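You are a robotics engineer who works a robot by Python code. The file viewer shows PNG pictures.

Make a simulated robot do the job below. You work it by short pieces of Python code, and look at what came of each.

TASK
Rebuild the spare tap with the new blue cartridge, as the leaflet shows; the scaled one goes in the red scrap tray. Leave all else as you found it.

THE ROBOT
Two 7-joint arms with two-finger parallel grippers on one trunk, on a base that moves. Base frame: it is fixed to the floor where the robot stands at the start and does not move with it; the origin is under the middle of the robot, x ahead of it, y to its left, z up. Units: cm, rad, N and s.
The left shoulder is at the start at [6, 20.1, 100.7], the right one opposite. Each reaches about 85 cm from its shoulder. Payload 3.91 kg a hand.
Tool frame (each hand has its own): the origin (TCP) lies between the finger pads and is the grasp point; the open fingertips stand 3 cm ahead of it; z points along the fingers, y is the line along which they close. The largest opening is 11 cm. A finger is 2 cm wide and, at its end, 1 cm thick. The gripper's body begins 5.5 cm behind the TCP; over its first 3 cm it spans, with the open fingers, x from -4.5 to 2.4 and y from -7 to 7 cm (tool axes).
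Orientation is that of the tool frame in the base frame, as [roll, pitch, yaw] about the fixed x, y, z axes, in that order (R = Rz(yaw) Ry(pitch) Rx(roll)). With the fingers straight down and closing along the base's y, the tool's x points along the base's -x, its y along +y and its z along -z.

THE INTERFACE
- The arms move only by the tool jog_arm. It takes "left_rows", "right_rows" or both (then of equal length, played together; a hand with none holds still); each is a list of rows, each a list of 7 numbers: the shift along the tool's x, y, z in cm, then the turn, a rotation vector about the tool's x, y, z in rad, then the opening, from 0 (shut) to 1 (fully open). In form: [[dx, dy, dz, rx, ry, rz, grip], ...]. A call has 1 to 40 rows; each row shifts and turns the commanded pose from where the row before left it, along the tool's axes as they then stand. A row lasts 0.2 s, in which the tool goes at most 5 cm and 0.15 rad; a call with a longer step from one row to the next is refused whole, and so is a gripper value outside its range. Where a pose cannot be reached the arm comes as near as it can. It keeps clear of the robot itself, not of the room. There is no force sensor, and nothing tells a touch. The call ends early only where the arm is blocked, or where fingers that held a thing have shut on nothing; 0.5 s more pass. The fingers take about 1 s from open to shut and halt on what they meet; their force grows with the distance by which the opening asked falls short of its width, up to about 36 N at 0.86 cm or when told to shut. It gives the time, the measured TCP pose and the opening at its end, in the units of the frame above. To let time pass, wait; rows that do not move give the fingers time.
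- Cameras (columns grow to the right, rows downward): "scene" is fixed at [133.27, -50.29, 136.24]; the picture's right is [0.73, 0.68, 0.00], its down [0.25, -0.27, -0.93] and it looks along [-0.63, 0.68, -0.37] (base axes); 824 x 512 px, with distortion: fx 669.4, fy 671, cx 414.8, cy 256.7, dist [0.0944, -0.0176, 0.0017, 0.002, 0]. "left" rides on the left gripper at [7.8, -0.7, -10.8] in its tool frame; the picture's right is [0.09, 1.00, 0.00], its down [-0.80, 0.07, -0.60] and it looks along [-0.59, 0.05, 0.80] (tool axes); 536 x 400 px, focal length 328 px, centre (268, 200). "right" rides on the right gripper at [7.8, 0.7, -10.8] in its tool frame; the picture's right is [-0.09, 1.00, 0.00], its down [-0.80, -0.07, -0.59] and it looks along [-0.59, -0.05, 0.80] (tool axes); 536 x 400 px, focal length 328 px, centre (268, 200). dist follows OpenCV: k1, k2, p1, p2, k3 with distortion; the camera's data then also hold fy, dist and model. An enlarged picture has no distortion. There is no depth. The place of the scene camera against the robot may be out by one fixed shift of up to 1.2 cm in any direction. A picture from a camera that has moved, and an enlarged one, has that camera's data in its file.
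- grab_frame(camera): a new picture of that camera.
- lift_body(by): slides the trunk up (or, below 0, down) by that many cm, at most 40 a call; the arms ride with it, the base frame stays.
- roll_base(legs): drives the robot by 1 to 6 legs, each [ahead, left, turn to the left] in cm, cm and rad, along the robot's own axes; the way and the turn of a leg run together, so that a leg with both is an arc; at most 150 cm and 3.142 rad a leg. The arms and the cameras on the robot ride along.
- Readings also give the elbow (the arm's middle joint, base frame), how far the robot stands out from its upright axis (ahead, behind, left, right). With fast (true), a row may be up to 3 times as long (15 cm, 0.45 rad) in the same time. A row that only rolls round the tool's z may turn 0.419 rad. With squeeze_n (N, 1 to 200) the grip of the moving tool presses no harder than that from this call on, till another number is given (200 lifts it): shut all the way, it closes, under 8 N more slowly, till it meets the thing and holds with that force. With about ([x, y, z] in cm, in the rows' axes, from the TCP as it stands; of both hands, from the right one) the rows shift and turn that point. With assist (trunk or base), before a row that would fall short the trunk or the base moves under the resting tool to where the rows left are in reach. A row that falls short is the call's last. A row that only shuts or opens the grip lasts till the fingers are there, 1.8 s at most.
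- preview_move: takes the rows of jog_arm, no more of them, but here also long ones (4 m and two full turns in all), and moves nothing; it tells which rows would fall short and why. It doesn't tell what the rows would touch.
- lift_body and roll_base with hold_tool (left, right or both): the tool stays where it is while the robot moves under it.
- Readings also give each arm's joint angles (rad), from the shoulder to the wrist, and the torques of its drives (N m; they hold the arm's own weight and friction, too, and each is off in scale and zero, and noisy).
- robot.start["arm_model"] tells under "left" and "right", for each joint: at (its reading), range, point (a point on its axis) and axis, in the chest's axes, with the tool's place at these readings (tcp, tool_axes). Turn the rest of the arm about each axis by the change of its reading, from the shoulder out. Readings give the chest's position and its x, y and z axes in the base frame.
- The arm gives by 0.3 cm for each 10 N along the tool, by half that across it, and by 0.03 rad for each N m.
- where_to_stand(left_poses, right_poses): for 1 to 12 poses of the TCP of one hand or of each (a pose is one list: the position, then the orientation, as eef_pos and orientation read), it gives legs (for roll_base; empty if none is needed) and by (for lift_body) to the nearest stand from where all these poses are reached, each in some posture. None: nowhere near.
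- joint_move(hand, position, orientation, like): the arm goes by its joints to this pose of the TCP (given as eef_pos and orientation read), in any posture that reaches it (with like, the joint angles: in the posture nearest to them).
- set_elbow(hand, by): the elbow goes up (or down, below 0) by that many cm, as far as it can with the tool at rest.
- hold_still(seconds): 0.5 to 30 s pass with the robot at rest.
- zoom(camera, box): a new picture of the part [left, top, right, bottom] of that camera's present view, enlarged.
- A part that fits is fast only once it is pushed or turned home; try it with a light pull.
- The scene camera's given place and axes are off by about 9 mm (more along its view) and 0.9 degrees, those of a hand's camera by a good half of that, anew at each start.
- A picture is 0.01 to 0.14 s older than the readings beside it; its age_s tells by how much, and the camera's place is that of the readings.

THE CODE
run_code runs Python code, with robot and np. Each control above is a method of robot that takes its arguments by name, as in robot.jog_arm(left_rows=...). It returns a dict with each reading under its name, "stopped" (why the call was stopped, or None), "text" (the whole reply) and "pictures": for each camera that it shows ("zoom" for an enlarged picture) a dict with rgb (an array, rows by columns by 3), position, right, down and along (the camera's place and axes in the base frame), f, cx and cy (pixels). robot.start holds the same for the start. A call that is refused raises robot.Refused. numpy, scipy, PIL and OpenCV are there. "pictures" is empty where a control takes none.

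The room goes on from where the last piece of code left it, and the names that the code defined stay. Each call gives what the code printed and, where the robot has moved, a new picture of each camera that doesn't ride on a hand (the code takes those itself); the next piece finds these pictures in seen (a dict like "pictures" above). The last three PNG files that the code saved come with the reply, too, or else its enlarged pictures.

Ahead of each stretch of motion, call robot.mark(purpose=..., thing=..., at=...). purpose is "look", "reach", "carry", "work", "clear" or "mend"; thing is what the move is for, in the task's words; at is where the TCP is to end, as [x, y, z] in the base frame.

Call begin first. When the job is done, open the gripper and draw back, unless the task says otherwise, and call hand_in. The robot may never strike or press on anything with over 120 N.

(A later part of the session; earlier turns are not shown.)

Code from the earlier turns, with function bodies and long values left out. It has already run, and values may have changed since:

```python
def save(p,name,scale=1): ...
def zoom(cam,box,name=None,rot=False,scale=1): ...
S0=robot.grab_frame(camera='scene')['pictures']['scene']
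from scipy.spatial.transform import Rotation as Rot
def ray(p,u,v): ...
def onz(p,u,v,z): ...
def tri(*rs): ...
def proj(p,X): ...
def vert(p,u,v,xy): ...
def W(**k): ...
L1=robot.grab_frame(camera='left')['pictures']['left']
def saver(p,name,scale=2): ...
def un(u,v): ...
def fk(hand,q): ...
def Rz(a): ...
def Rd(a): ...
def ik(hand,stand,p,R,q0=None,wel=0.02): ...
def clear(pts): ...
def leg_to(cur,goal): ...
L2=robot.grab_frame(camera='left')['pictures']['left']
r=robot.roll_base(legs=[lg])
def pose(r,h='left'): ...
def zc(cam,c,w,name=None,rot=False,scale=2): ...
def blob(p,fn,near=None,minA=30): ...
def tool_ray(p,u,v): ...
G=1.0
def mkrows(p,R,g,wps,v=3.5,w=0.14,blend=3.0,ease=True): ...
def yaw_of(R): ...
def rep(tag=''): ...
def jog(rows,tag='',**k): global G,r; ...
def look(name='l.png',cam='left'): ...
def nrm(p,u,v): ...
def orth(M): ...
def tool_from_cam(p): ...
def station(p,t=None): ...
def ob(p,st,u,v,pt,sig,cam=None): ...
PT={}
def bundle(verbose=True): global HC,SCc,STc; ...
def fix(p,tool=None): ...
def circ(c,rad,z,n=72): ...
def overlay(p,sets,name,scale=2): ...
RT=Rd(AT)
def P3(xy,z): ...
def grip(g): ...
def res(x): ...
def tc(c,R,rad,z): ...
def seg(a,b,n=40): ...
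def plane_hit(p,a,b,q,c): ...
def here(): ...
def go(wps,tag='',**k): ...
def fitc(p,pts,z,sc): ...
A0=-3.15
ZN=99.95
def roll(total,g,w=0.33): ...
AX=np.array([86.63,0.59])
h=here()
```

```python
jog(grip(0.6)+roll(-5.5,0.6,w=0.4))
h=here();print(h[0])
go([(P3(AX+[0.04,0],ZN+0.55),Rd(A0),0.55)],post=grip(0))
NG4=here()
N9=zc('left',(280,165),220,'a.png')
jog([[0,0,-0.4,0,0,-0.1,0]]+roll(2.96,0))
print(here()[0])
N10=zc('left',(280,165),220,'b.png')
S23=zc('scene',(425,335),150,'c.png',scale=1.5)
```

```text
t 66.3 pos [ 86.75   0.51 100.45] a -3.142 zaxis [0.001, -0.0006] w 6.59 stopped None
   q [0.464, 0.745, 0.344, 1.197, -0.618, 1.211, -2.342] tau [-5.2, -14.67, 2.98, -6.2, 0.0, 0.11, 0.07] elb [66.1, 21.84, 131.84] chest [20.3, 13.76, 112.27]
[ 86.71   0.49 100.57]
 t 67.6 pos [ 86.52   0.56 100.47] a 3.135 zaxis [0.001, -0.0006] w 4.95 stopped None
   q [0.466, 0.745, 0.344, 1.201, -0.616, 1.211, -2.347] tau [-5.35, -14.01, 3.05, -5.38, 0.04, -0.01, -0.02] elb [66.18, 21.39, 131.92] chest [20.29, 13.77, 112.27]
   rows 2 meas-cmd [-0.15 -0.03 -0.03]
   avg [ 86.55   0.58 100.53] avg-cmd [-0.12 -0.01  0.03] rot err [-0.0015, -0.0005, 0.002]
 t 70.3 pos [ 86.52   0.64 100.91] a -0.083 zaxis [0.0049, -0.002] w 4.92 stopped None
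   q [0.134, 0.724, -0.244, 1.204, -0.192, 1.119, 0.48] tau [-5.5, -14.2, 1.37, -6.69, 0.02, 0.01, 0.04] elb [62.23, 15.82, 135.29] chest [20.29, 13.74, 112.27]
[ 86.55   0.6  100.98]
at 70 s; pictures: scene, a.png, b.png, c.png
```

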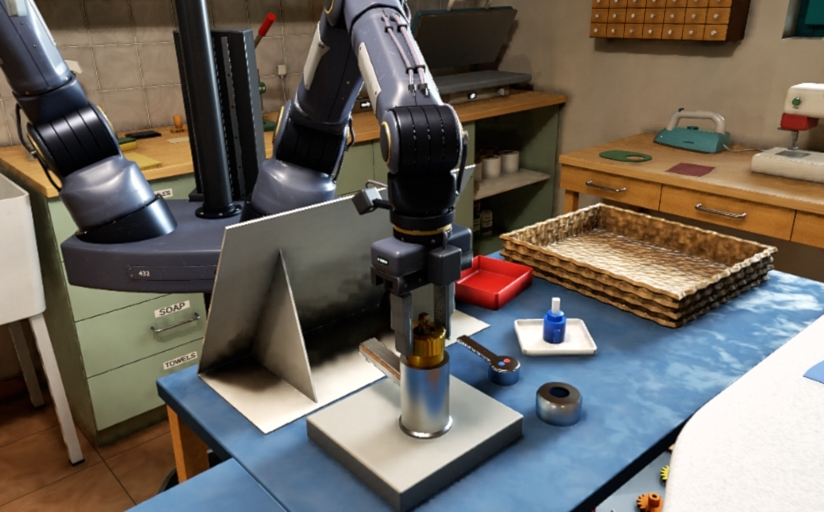

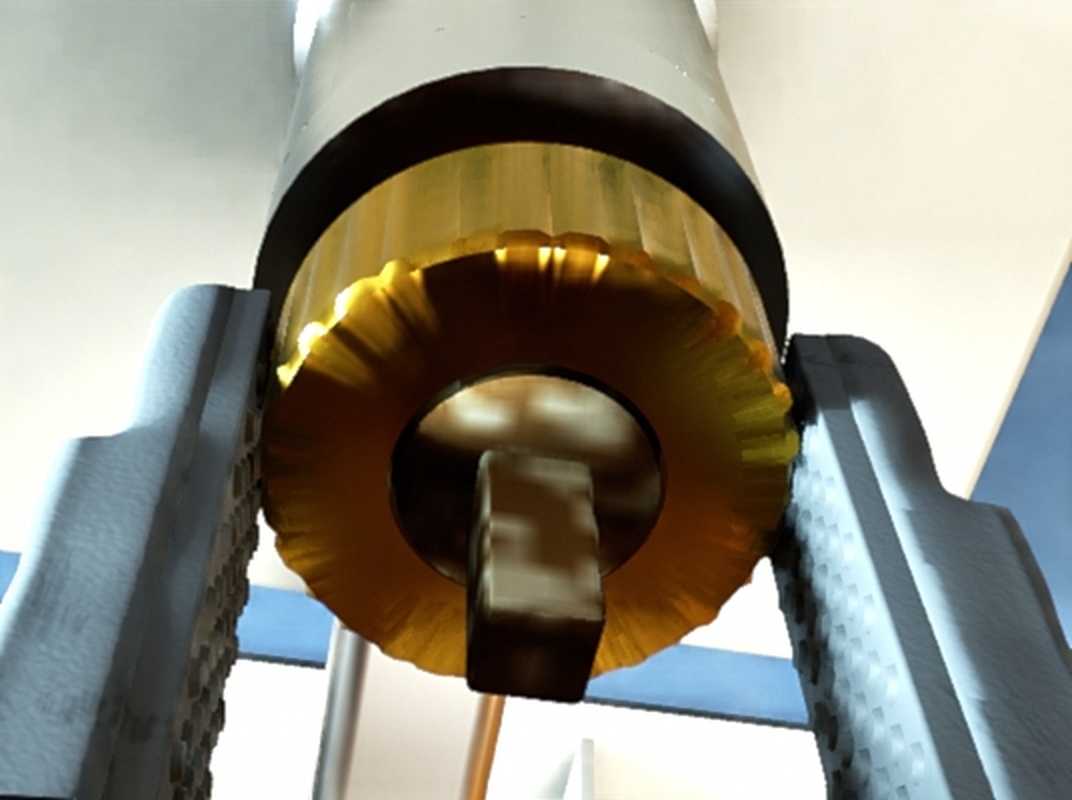

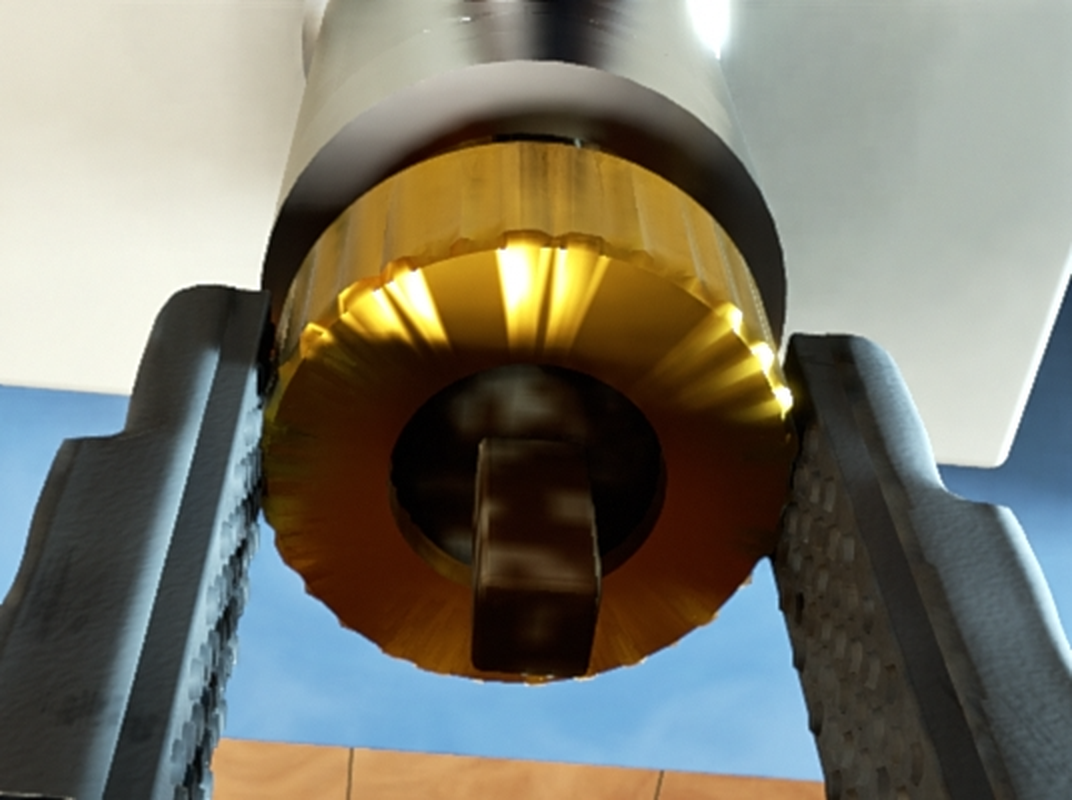

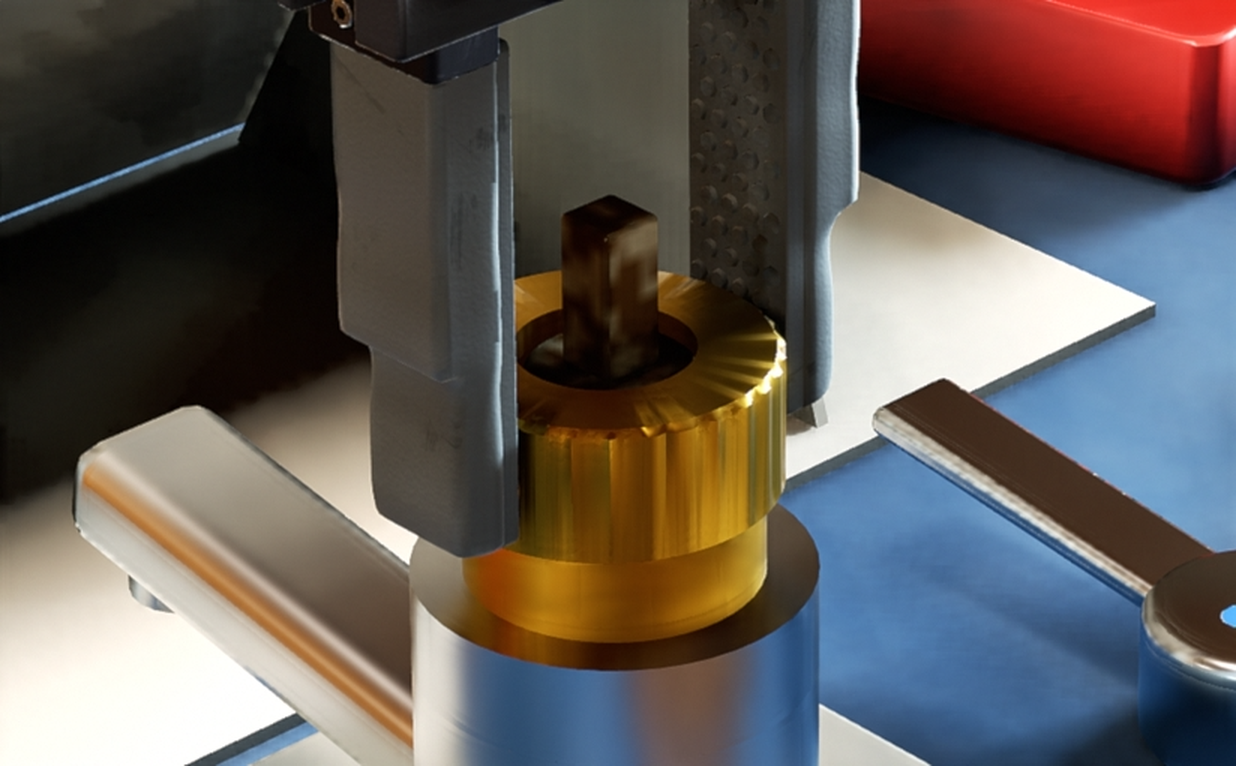

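```python
NP=np.array([94,26,87.28])
robot.mark(purpose='carry',thing='nut',at=NP.tolist())
go([(P3(AX,108.8),RT,0),([92,18,105],None,0),(NP+[0,0,8],RT,0),(NP+[0,0,1.2],RT,0)],v=3.2,blend=3,pre=[[0,0,-0.7,0,0,0,0]][:0],post=[[0,0,0.7,0,0,0,0],[0,0,0.5,0,0,0,0]])
cN=proj(fix(S0),NP+[0,0,-1])[0]
S24=zc('scene',cN,137,'a.png',scale=1.5)
S25=zc('scene',(425,335),150,'b.png',scale=1.5)
```

```text
t 74.4 pos [94.01 25.89 87.32] a -0.098 zaxis [-0.0028, 0.0019] w 4.92 stopped None
   q [0.707, 0.874, -0.241, 1.098, -0.061, 0.922, -0.103] tau [-3.74, -14.41, 0.34, -5.49, -0.2, 0.21, 0.02] elb [69.08, 25.5, 126.71] chest [20.3, 13.81, 112.27]
   rows 18 meas-cmd [ 0.01 -0.11  0.04]
   avg [94.   25.97 87.31] avg-cmd [-0.   -0.03  0.03] rot err [0.0013, 0.003, -0.003]
at 74 s; pictures: scene, a.png, b.png
```

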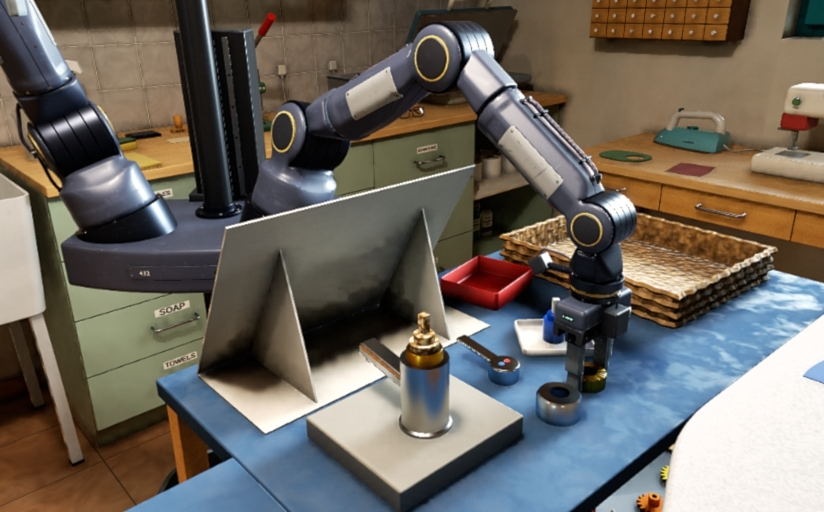

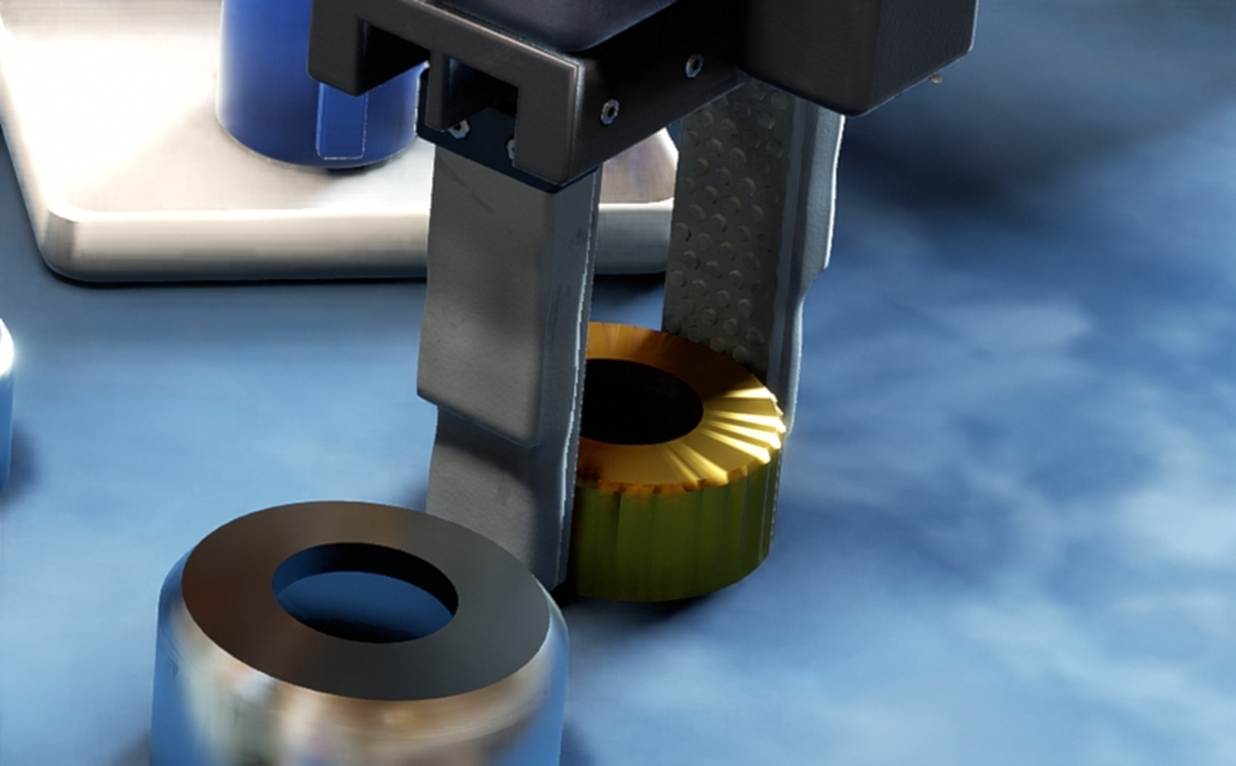

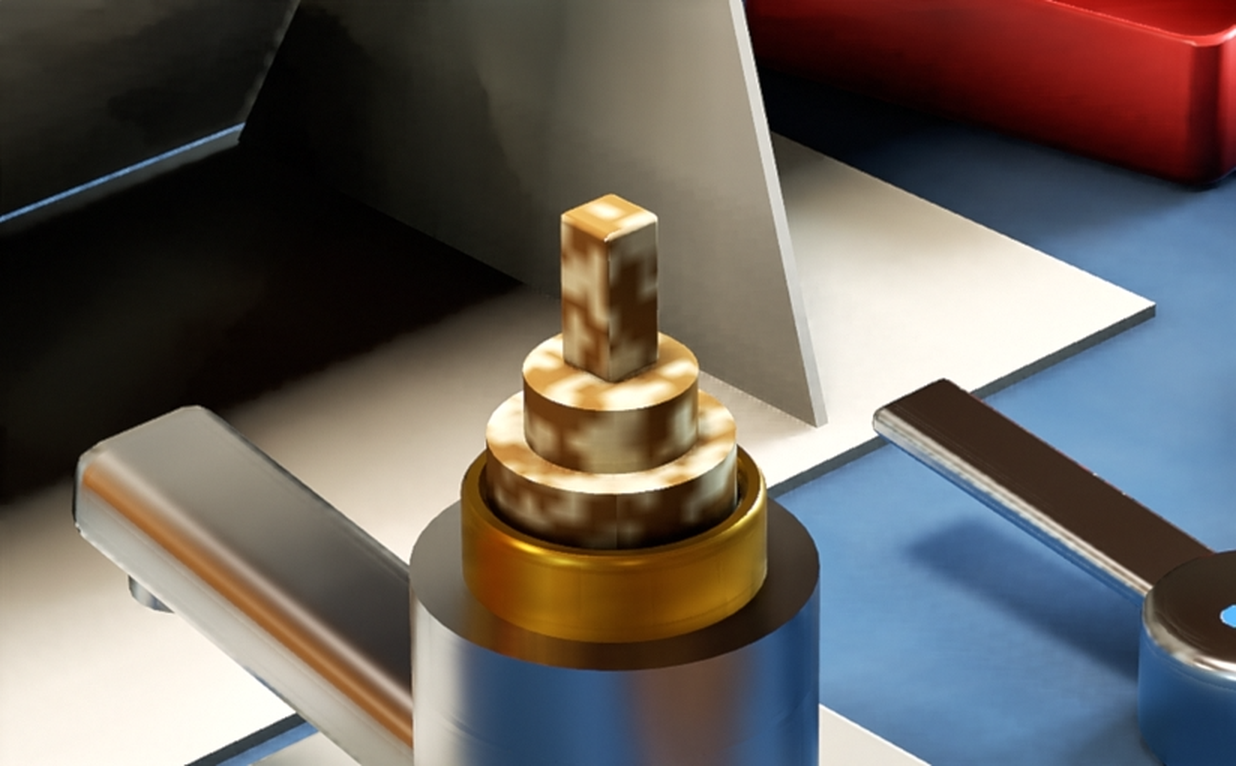

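```python
NPG=here()
robot.mark(purpose='clear',thing='nut',at=[94,26,95])
jog(grip(0.6))
S26=zc('scene',cN,137,'a.png',scale=1.5)
N11=zc('left',(280,165),220)
ZC=102.5
robot.mark(purpose='reach',thing='scaled cartridge',at=P3(AX,ZC).tolist())
go([(NPG[0]+[0,0,7],RT,0.6),([91,16,106],RT,0.5),(P3(AX+[0.3,1.5],109),RT,0.36),(P3(AX,105.5),RT,0.36)],blend=4)
C0=zc('left',(280,110),150,'b.png')
```

```text
t 75.1 pos [93.99 25.9  87.27] a -0.096 zaxis [-0.0069, 0.0013] w 6.63 stopped None
   q [0.707, 0.876, -0.241, 1.096, -0.061, 0.923, -0.103] tau [-4.08, -15.47, 0.75, -6.3, -0.08, 0.15, 0.02] elb [69.08, 25.5, 126.71] chest [20.31, 13.81, 112.26]
 t 78.7 pos [ 86.67   0.77 105.49] a -0.094 zaxis [0.0032, 0.0023] w 4.01 stopped None
   q [0.103, 0.677, -0.258, 1.143, -0.187, 1.234, 0.463] tau [-4.59, -13.2, 1.39, -6.95, -0.06, 0.01, -0.03] elb [61.27, 16.43, 136.38] chest [20.23, 13.85, 112.15]
   rows 13 meas-cmd [ 0.04  0.18 -0.01]
   avg [ 86.67   0.68 105.49] avg-cmd [ 0.04  0.09 -0.01] rot err [0.0012, -0.0034, -0.0005]
at 79 s; pictures: scene, a.png, b.png
```

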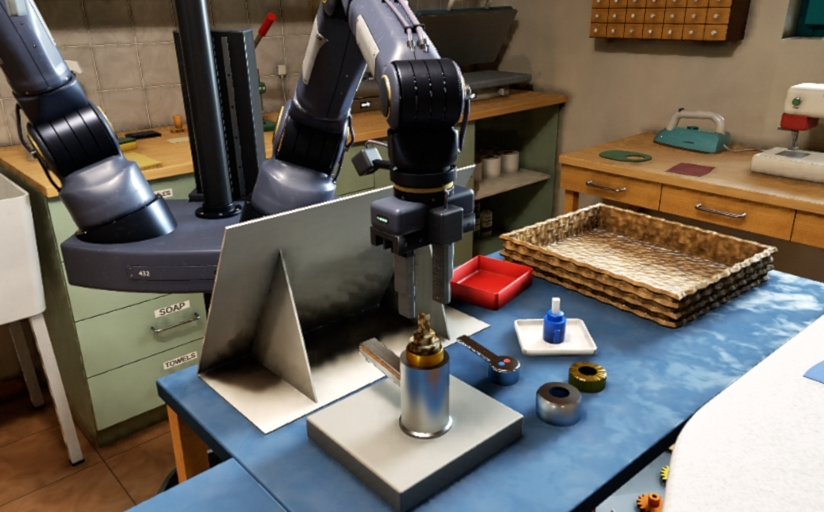

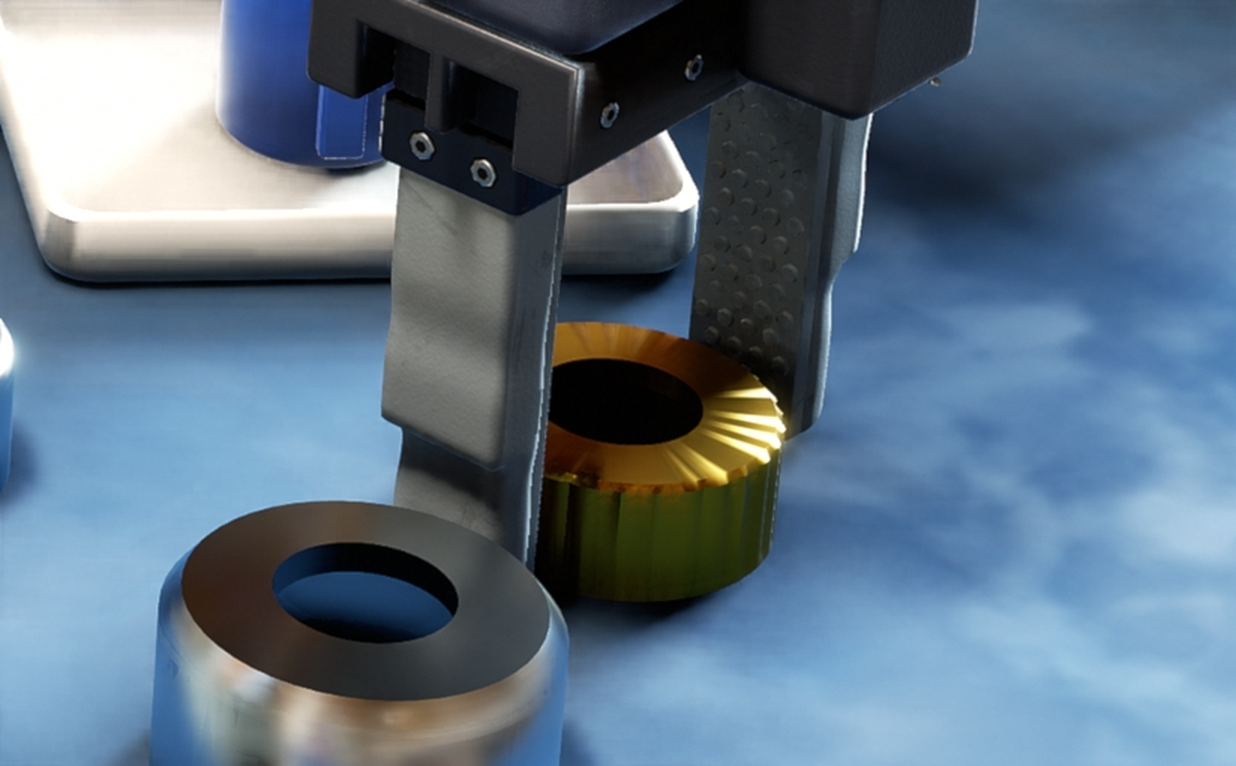

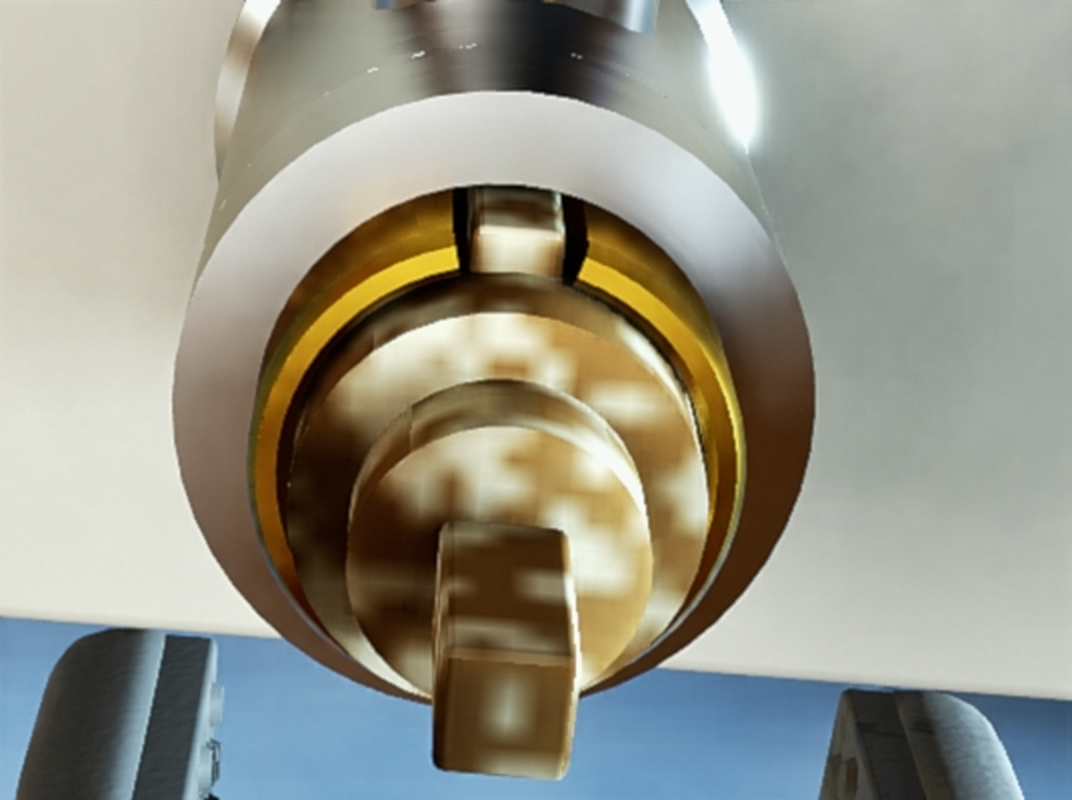

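```python
print('body top',fitc(fix(C0),[(173,400),(510,91),(815,400),(280,190),(730,190),(250,590),(740,580)],96.27,2))
print('collar',fitc(fix(C0),[(347,565),(505,426),(652,565),(400,465),(605,465)],99.28,2))
print('notch',onz(fix(C0),455/2,247/2,97.45),onz(fix(C0),588/2,258/2,97.45))
go([(P3(AX,ZC),RT,0.25)],v=1.5,post=grip(0))
CG=here()
C1=zc('left',(280,130),180,'a.png')
S27=zc('scene',(425,335),150,'b.png',scale=1.5)
robot.mark(purpose='work',thing='scaled cartridge',at=(CG[0]+[0,0,4]).tolist())
go([(CG[0]+[0,0,3.8],CG[1],0)],v=0.7)
C2=zc('left',(280,130),180,'c.png')
S28=zc('scene',(425,335),150,'d.png',scale=1.5)
```

```text
body top [86.55  0.63  2.8 ]
collar [86.59  0.62  1.2 ]
notch [84.62  0.29 97.45] [84.72  1.35 97.45]
 t 80.4 pos [ 86.52   0.6  102.48] a -0.096 zaxis [-0.002, 0.0006] w 0.89 stopped None
   q [0.117, 0.712, -0.258, 1.176, -0.183, 1.166, 0.464] tau [-4.81, -13.41, 1.36, -6.69, 0.02, 0.06, 0.03] elb [61.9, 15.81, 135.51] chest [20.23, 13.85, 112.15]
   rows 4 meas-cmd [-0.11  0.01 -0.02]
   avg [ 86.57   0.54 102.49] avg-cmd [-0.06 -0.05 -0.01] rot err [0.0006, 0.0013, -0.0012]
 t 82.3 pos [ 86.6    0.57 106.25] a -0.096 zaxis [-0.002, 0.0006] w 0.89 stopped None
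   q [0.096, 0.67, -0.26, 1.127, -0.185, 1.262, 0.463] tau [-5.4, -12.88, 1.25, -7.68, -0.06, 0.15, 0.07] elb [60.94, 16.42, 136.48] chest [20.23, 13.86, 112.15]
   rows 7 meas-cmd [ 0.03  0.03 -0.04]
   avg [ 86.6    0.6  106.29] avg-cmd [ 0.04  0.05 -0.  ] rot err [0.001, -0.0, 0.0004]
at 82 s; pictures: scene, b.png, c.png, d.png
```

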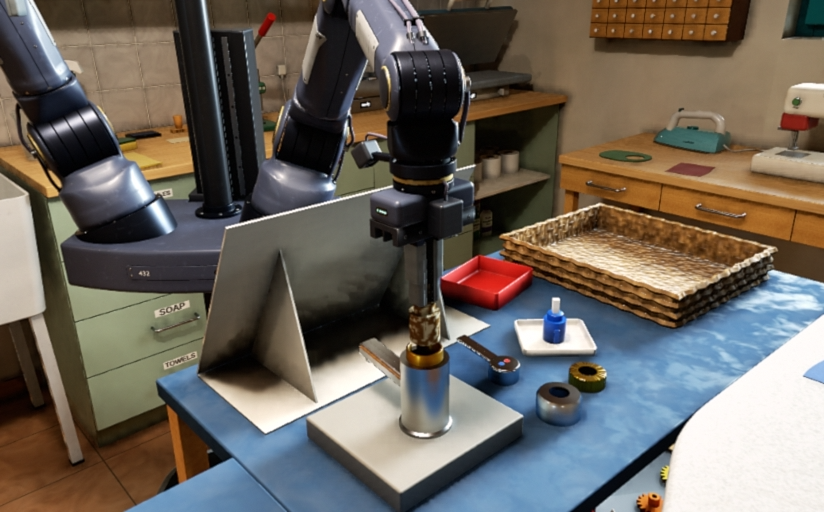

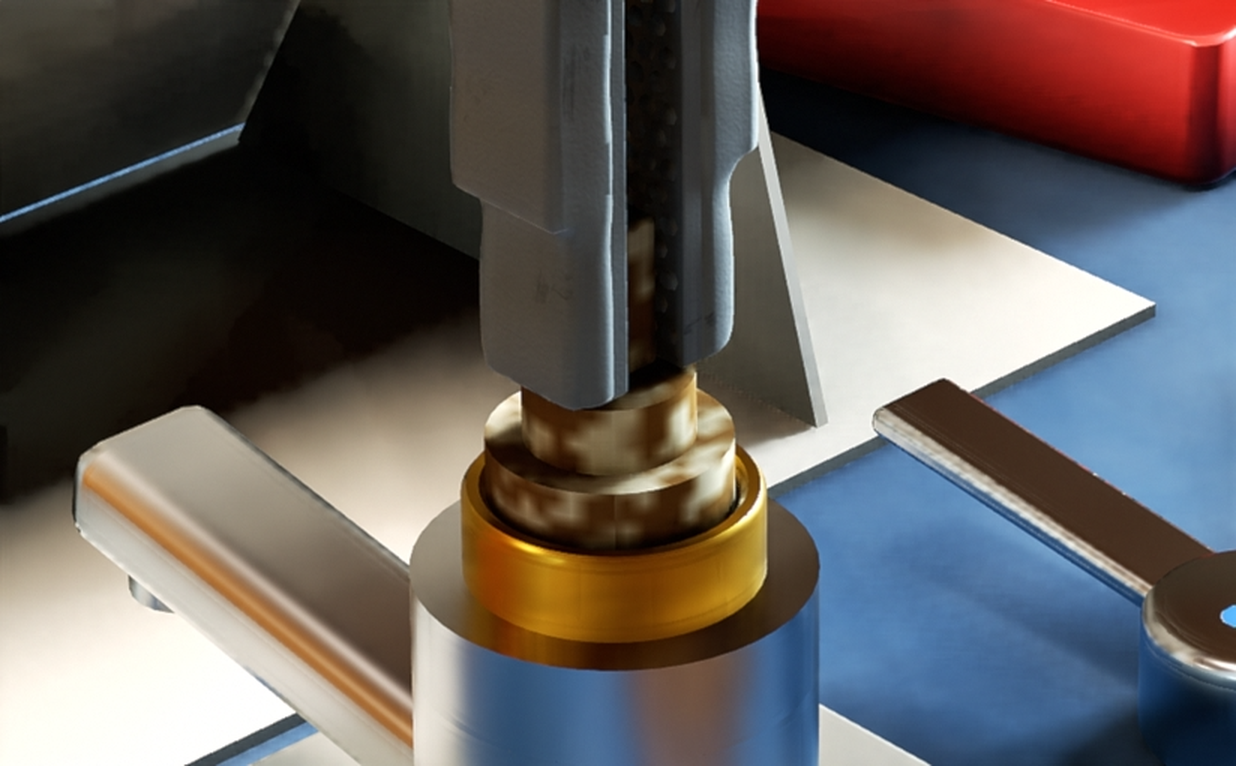

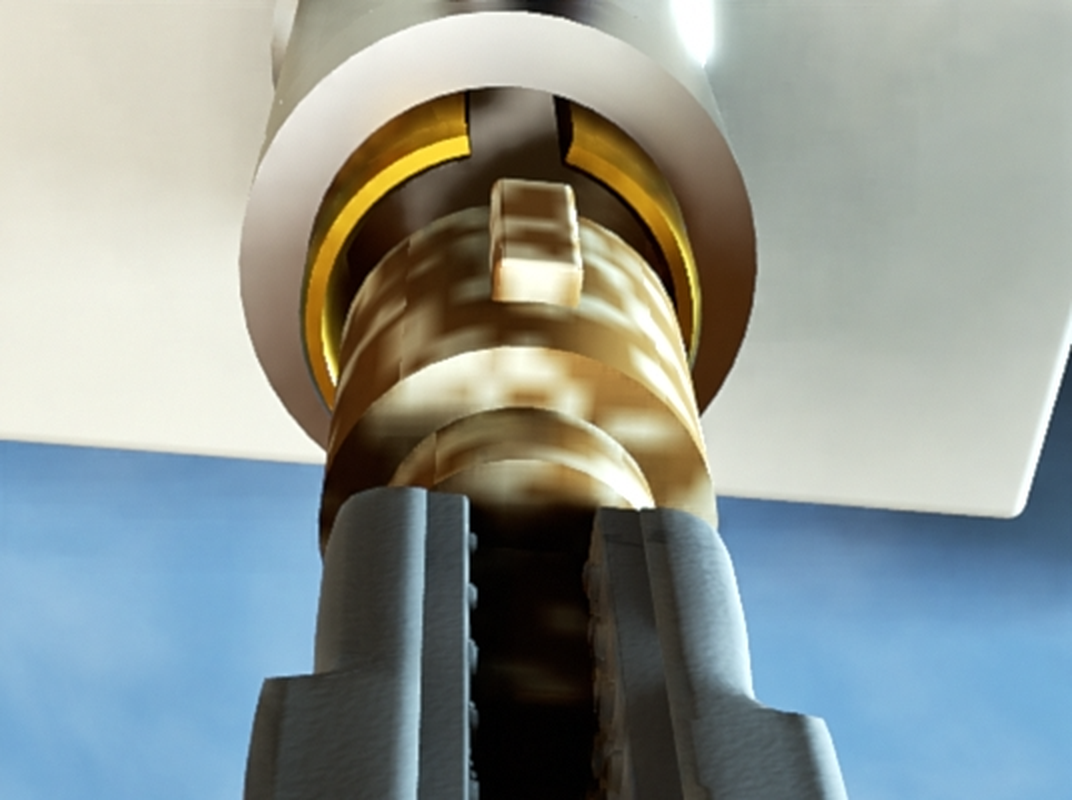

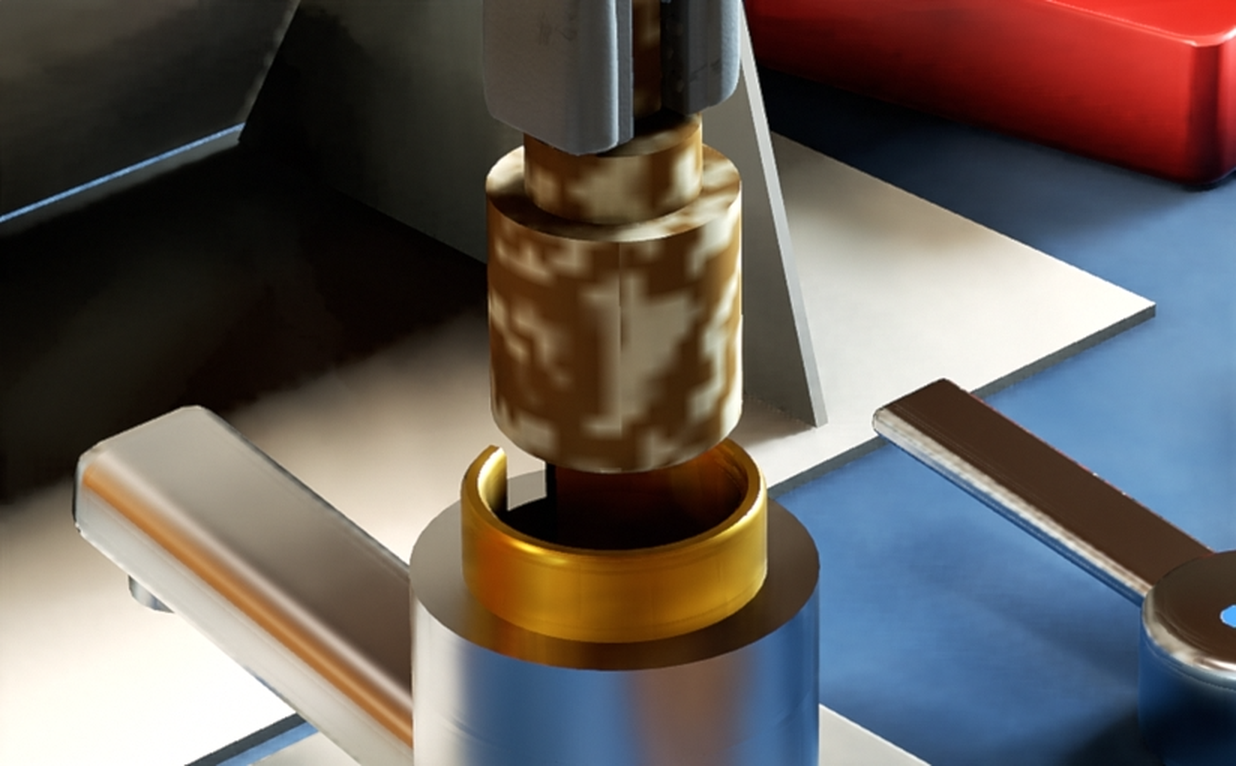

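```python
overlay(fix(S28),[circ(AX,1.72,98.6),circ(AX,1.72,102.1),circ(AX,2.1,97.4),circ(AX,1.82,97.45)],'a.png',1.5)
TR=zc('scene',(487,282),137,'b.png',scale=1.5)
for P_ in (L1,L2): P_['tool']=tool_from_cam(P_)
fS=fix(S0)
print('TL',tri(ray(fix(L1),*un(415,285)),ray(fS,474.5,164.5)),'TR',PT['lTR'],'BR',PT['lBR'])
print('BL',onz(fix(L1),*un(410,613),84.1),onz(fix(L2),*un(324,733),84.1))
for uv in [(410,438),(404,548),(244,555)]: print('tray',onz(fix(L1),*un(*uv),87.3))
for uv in [(133,570),(117,708)]: print('tray',onz(fix(L2),*un(*uv),87.3))
for uv in [(441,279),(479,255),(533,268),(498,294)]: print('trayS',onz(fS,*uv,87.3))
print('basket',onz(fS,500,236,90.5),onz(fS,680,300,90.5),onz(fS,675,328,84))
```

```text
TL (array([ 69.7 ,  30.77, 110.38]), [0.15, 0.15]) TR [ 66.42 -11.04 110.34] BR [51.5  -9.71 83.99]
BL [54.87 32.29 84.1 ] [54.87 32.33 84.1 ]
tray [71.43 35.19 87.3 ]
tray [59.66 33.32 87.3 ]
tray [57.7  47.57 87.3 ]
tray [69.5 49.3 87.3]
tray [57.93 47.78 87.3 ]
trayS [60.35 33.63 87.3 ]
trayS [58.29 47.2  87.3 ]
trayS [69.66 48.75 87.3 ]
trayS [71.64 35.38 87.3 ]
basket [60.06 51.4  90.5 ] [97.25 46.71 90.5 ] [95.96 49.85 84.  ]
at 82 s; pictures: a.png, b.png
```

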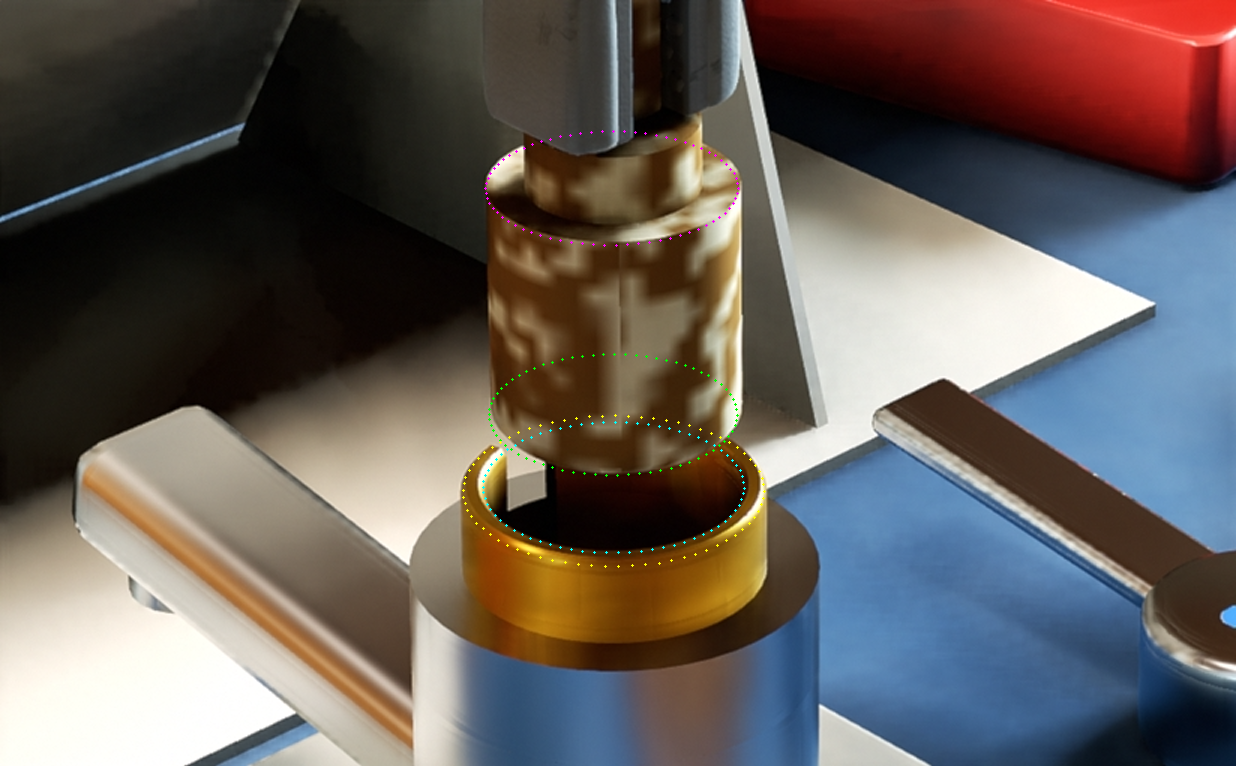

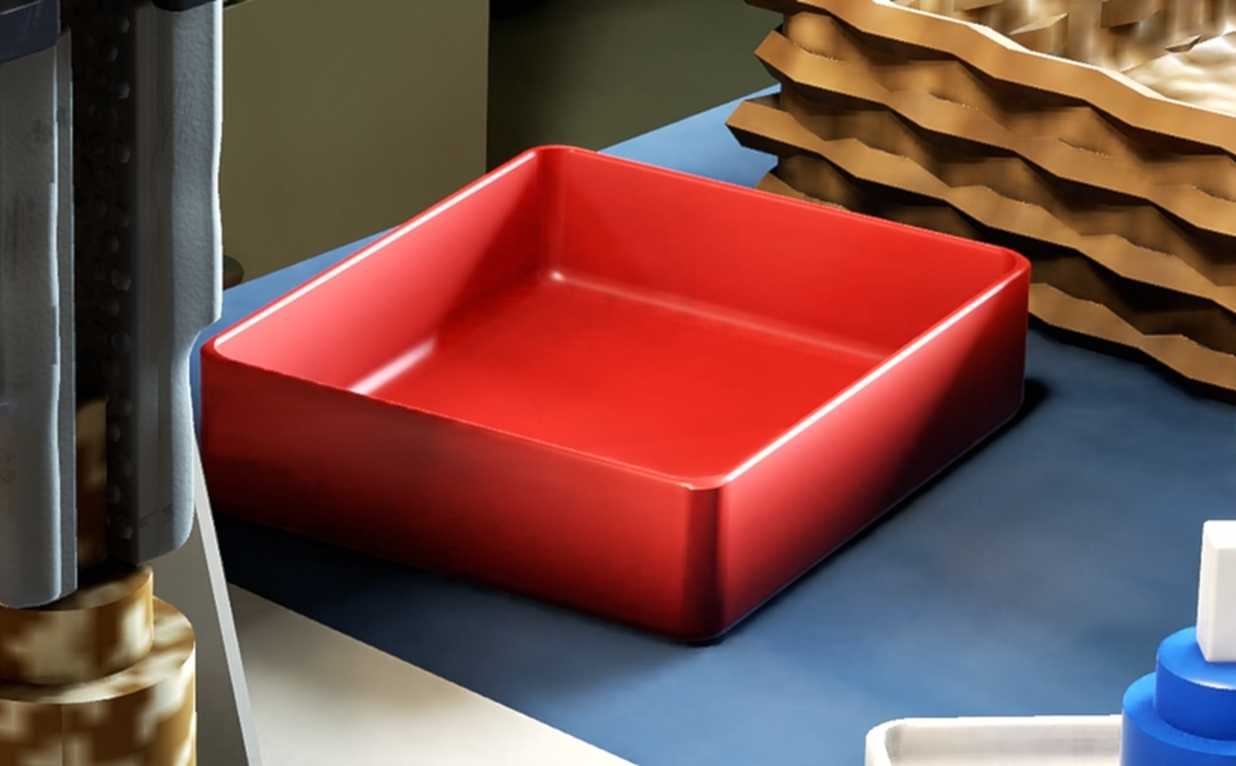

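```python
from scipy.spatial import cKDTree
TL,TR_,BR,BL=np.array([69.7,30.8,110.4]),np.array([66.4,-11,110.4]),np.array([51.5,-9.7,84]),np.array([54.9,32.3,84])
aa=np.linspace(0,1,60)
LEAF=np.array([(1-b)*((1-a)*BR+a*BL)+b*((1-a)*TR_+a*TL) for a in aa for b in aa]);KT=cKDTree(LEAF)
def box(x,y,z,n=6): return np.array([[a,b,c] for a in np.linspace(*x,n) for b in np.linspace(*y,2*n) for c in np.linspace(*z,n)])
HAND=np.vstack([box((-2.4,2.4),(-7,7),(-12,-5.5)),box((-4.5,0),(-3,3),(-11,-5.5)),box((-1,1),(-4,4),(-5.5,3)),box((6,11),(-3,2),(-15,-9)),box((-1.8,2.2),(-1.8,1.8),(3,7.7))]+[circ((0,0),5.5,z,24) for z in (-14,-17,-20,-23,-26)])
def check(wps,**k):
    p,R=here();rows=mkrows(p,R,G,wps,**k);q=np.array(r['left_joint angles']);out=[]
    st=(r['chest position'][0],r['chest position'][1],-0.8,r['chest position'][2])
    for x in rows:
        p=p+R@np.array(x[:3]);R=R@Rot.from_rotvec(x[3:6]).as_matrix()
        q,e,pts=ik('left',st,p,R,q)
        arm=np.vstack([np.linspace(pts[1],pts[3],20),np.linspace(pts[3],pts[5],20)])
        print(p,'a %.2f'%yaw_of(R),'hand %.1f'%KT.query(HAND@R.T+p)[0].min(),'arm %.1f'%KT.query(arm)[0].min(),q,'e %.2f'%e)
    print(robot.preview_move(left_rows=rows)['text'])
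TP=np.array([65,43,92.0])
wps=[(P3(AX+[0,1],108.5),RT,0),([84,31,108.5],Rd(0.05),0),([77,44,105],Rd(0.2),0),(TP+[0,0.5,10],Rd(0.5),0),(TP+[0,0,1.2],Rd(0.5),0)]
check(wps,blend=5)
```

```text
[ 86.61   1.31 107.68] a -0.09 hand 10.3 arm 22.7 [-0.04  0.69 -0.53  1.11 -0.    1.28  0.34] e 0.01
[ 86.42   3.92 108.39] a -0.08 hand 10.5 arm 23.4 [-0.04  0.64 -0.56  1.17 -0.    1.27  0.31] e 0.00
[ 86.05   8.09 108.5 ] a -0.06 hand 10.0 arm 23.6 [-0.02  0.56 -0.61  1.26 -0.    1.24  0.26] e 0.00
[ 85.74  11.51 108.5 ] a -0.04 hand 9.6 arm 23.6 [-0.    0.51 -0.64  1.32 -0.    1.21  0.21] e 0.00
[ 85.44  14.94 108.5 ] a -0.03 hand 9.2 arm 23.6 [ 0.02  0.47 -0.68  1.37  0.    1.19  0.16] e 0.00
[ 85.13  18.37 108.5 ] a -0.01 hand 8.8 arm 23.4 [ 0.06  0.42 -0.7   1.4  -0.    1.18  0.1 ] e 0.00
[ 84.82  21.8  108.5 ] a 0.01 hand 8.5 arm 23.3 [ 0.1   0.39 -0.72  1.43  0.    1.17  0.05] e 0.00
[ 84.52  25.23 108.5 ] a 0.02 hand 8.2 arm 23.1 [ 0.17  0.35 -0.73  1.44 -0.    1.17 -0.01] e 0.00
[ 84.08  28.61 108.42] a 0.04 hand 7.8 arm 22.8 [ 0.24  0.33 -0.72  1.45 -0.    1.16 -0.07] e 0.00
[ 83.21  31.83 108.07] a 0.06 hand 7.1 arm 22.2 [ 0.32  0.3  -0.71  1.48 -0.    1.14 -0.12] e 0.00
[ 81.91  34.88 107.45] a 0.09 hand 6.2 arm 21.4 [ 0.4   0.27 -0.7   1.51 -0.    1.12 -0.16] e 0.00
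[ 80.32  37.83 106.66] a 0.13 hand 5.9 arm 20.8 [ 0.49  0.24 -0.68  1.55 -0.    1.08 -0.2 ] e 0.00
[ 78.7   40.71 105.87] a 0.16 hand 7.0 arm 20.7 [ 0.61  0.22 -0.62  1.58 -0.    1.05 -0.24] e 0.00
[ 76.59  42.74 105.06] a 0.20 hand 7.5 arm 20.4 [ 0.69  0.19 -0.6   1.64 -0.    1.02 -0.27] e 0.00
[ 73.88  43.72 104.24] a 0.28 hand 6.7 arm 19.7 [ 0.69  0.14 -0.65  1.72 -0.    0.96 -0.24] e 0.00
[ 70.64  43.73 103.41] a 0.36 hand 5.7 arm 18.7 [ 0.49  0.09 -0.89  1.84 -0.    0.9  -0.2 ] e 0.00
[ 67.52  43.59 102.29] a 0.44 hand 5.3 arm 17.9 [ 0.11  0.06 -1.3   1.95 -0.    0.83 -0.16] e 0.00
[ 65.61  43.42 100.32] a 0.50 hand 5.1 arm 16.9 [ 0.29  0.05 -1.16  2.03 -0.    0.75 -0.13] e 0.00
[65.   43.24 97.5 ] a 0.50 hand 4.8 arm 15.3 [ 0.93  0.09 -0.52  2.07 -0.    0.64 -0.14] e 0.00
[65.   43.09 94.75] a 0.50 hand 4.6 arm 14.0 [ 1.15  0.16 -0.3   2.09 -0.    0.55 -0.14] e 0.00
[65.  43.  93.2] a 0.50 hand 4.5 arm 13.5 [ 1.21  0.21 -0.24  2.09 -0.    0.5  -0.13] e 0.00
every row is in reach
at 82 s; pictures: scene
```

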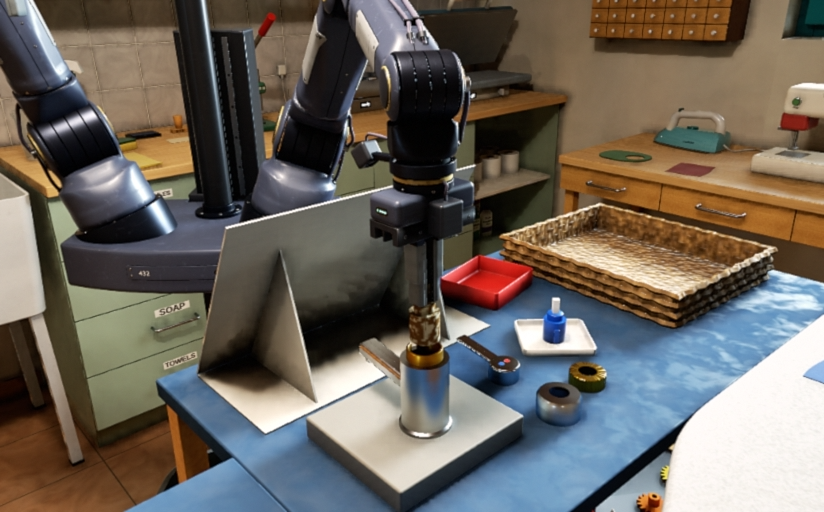

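```python
robot.mark(purpose='carry',thing='scaled cartridge',at=TP.tolist())
go(wps,blend=5,post=[[0,0,0.7,0,0,0,0],[0,0,0.5,0,0,0,0]])
S29=zc('scene',(487,272),137,'a.png',scale=1.5)
L7=look('l.png')
Z3=zc('scene',(555,322),137,'b.png',scale=1.5)
```

```text
t 87.2 pos [64.88 42.88 92.09] a 0.501 zaxis [-0.0024, -0.0018] w 0.89 stopped None
   q [0.934, 0.267, -0.56, 2.098, 0.222, 0.476, -0.332] tau [-1.38, -7.22, 0.41, -3.08, -0.03, -0.07, 0.05] elb [55.27, 32.36, 140.58] chest [20.1, 13.82, 112.44]
   rows 23 meas-cmd [-0.12 -0.12  0.09]
   avg [64.92 42.85 92.14] avg-cmd [-0.08 -0.15  0.14] rot err [-0.0011, 0.0025, 0.0018]
at 87 s; pictures: scene, a.png, l.png, b.png
```

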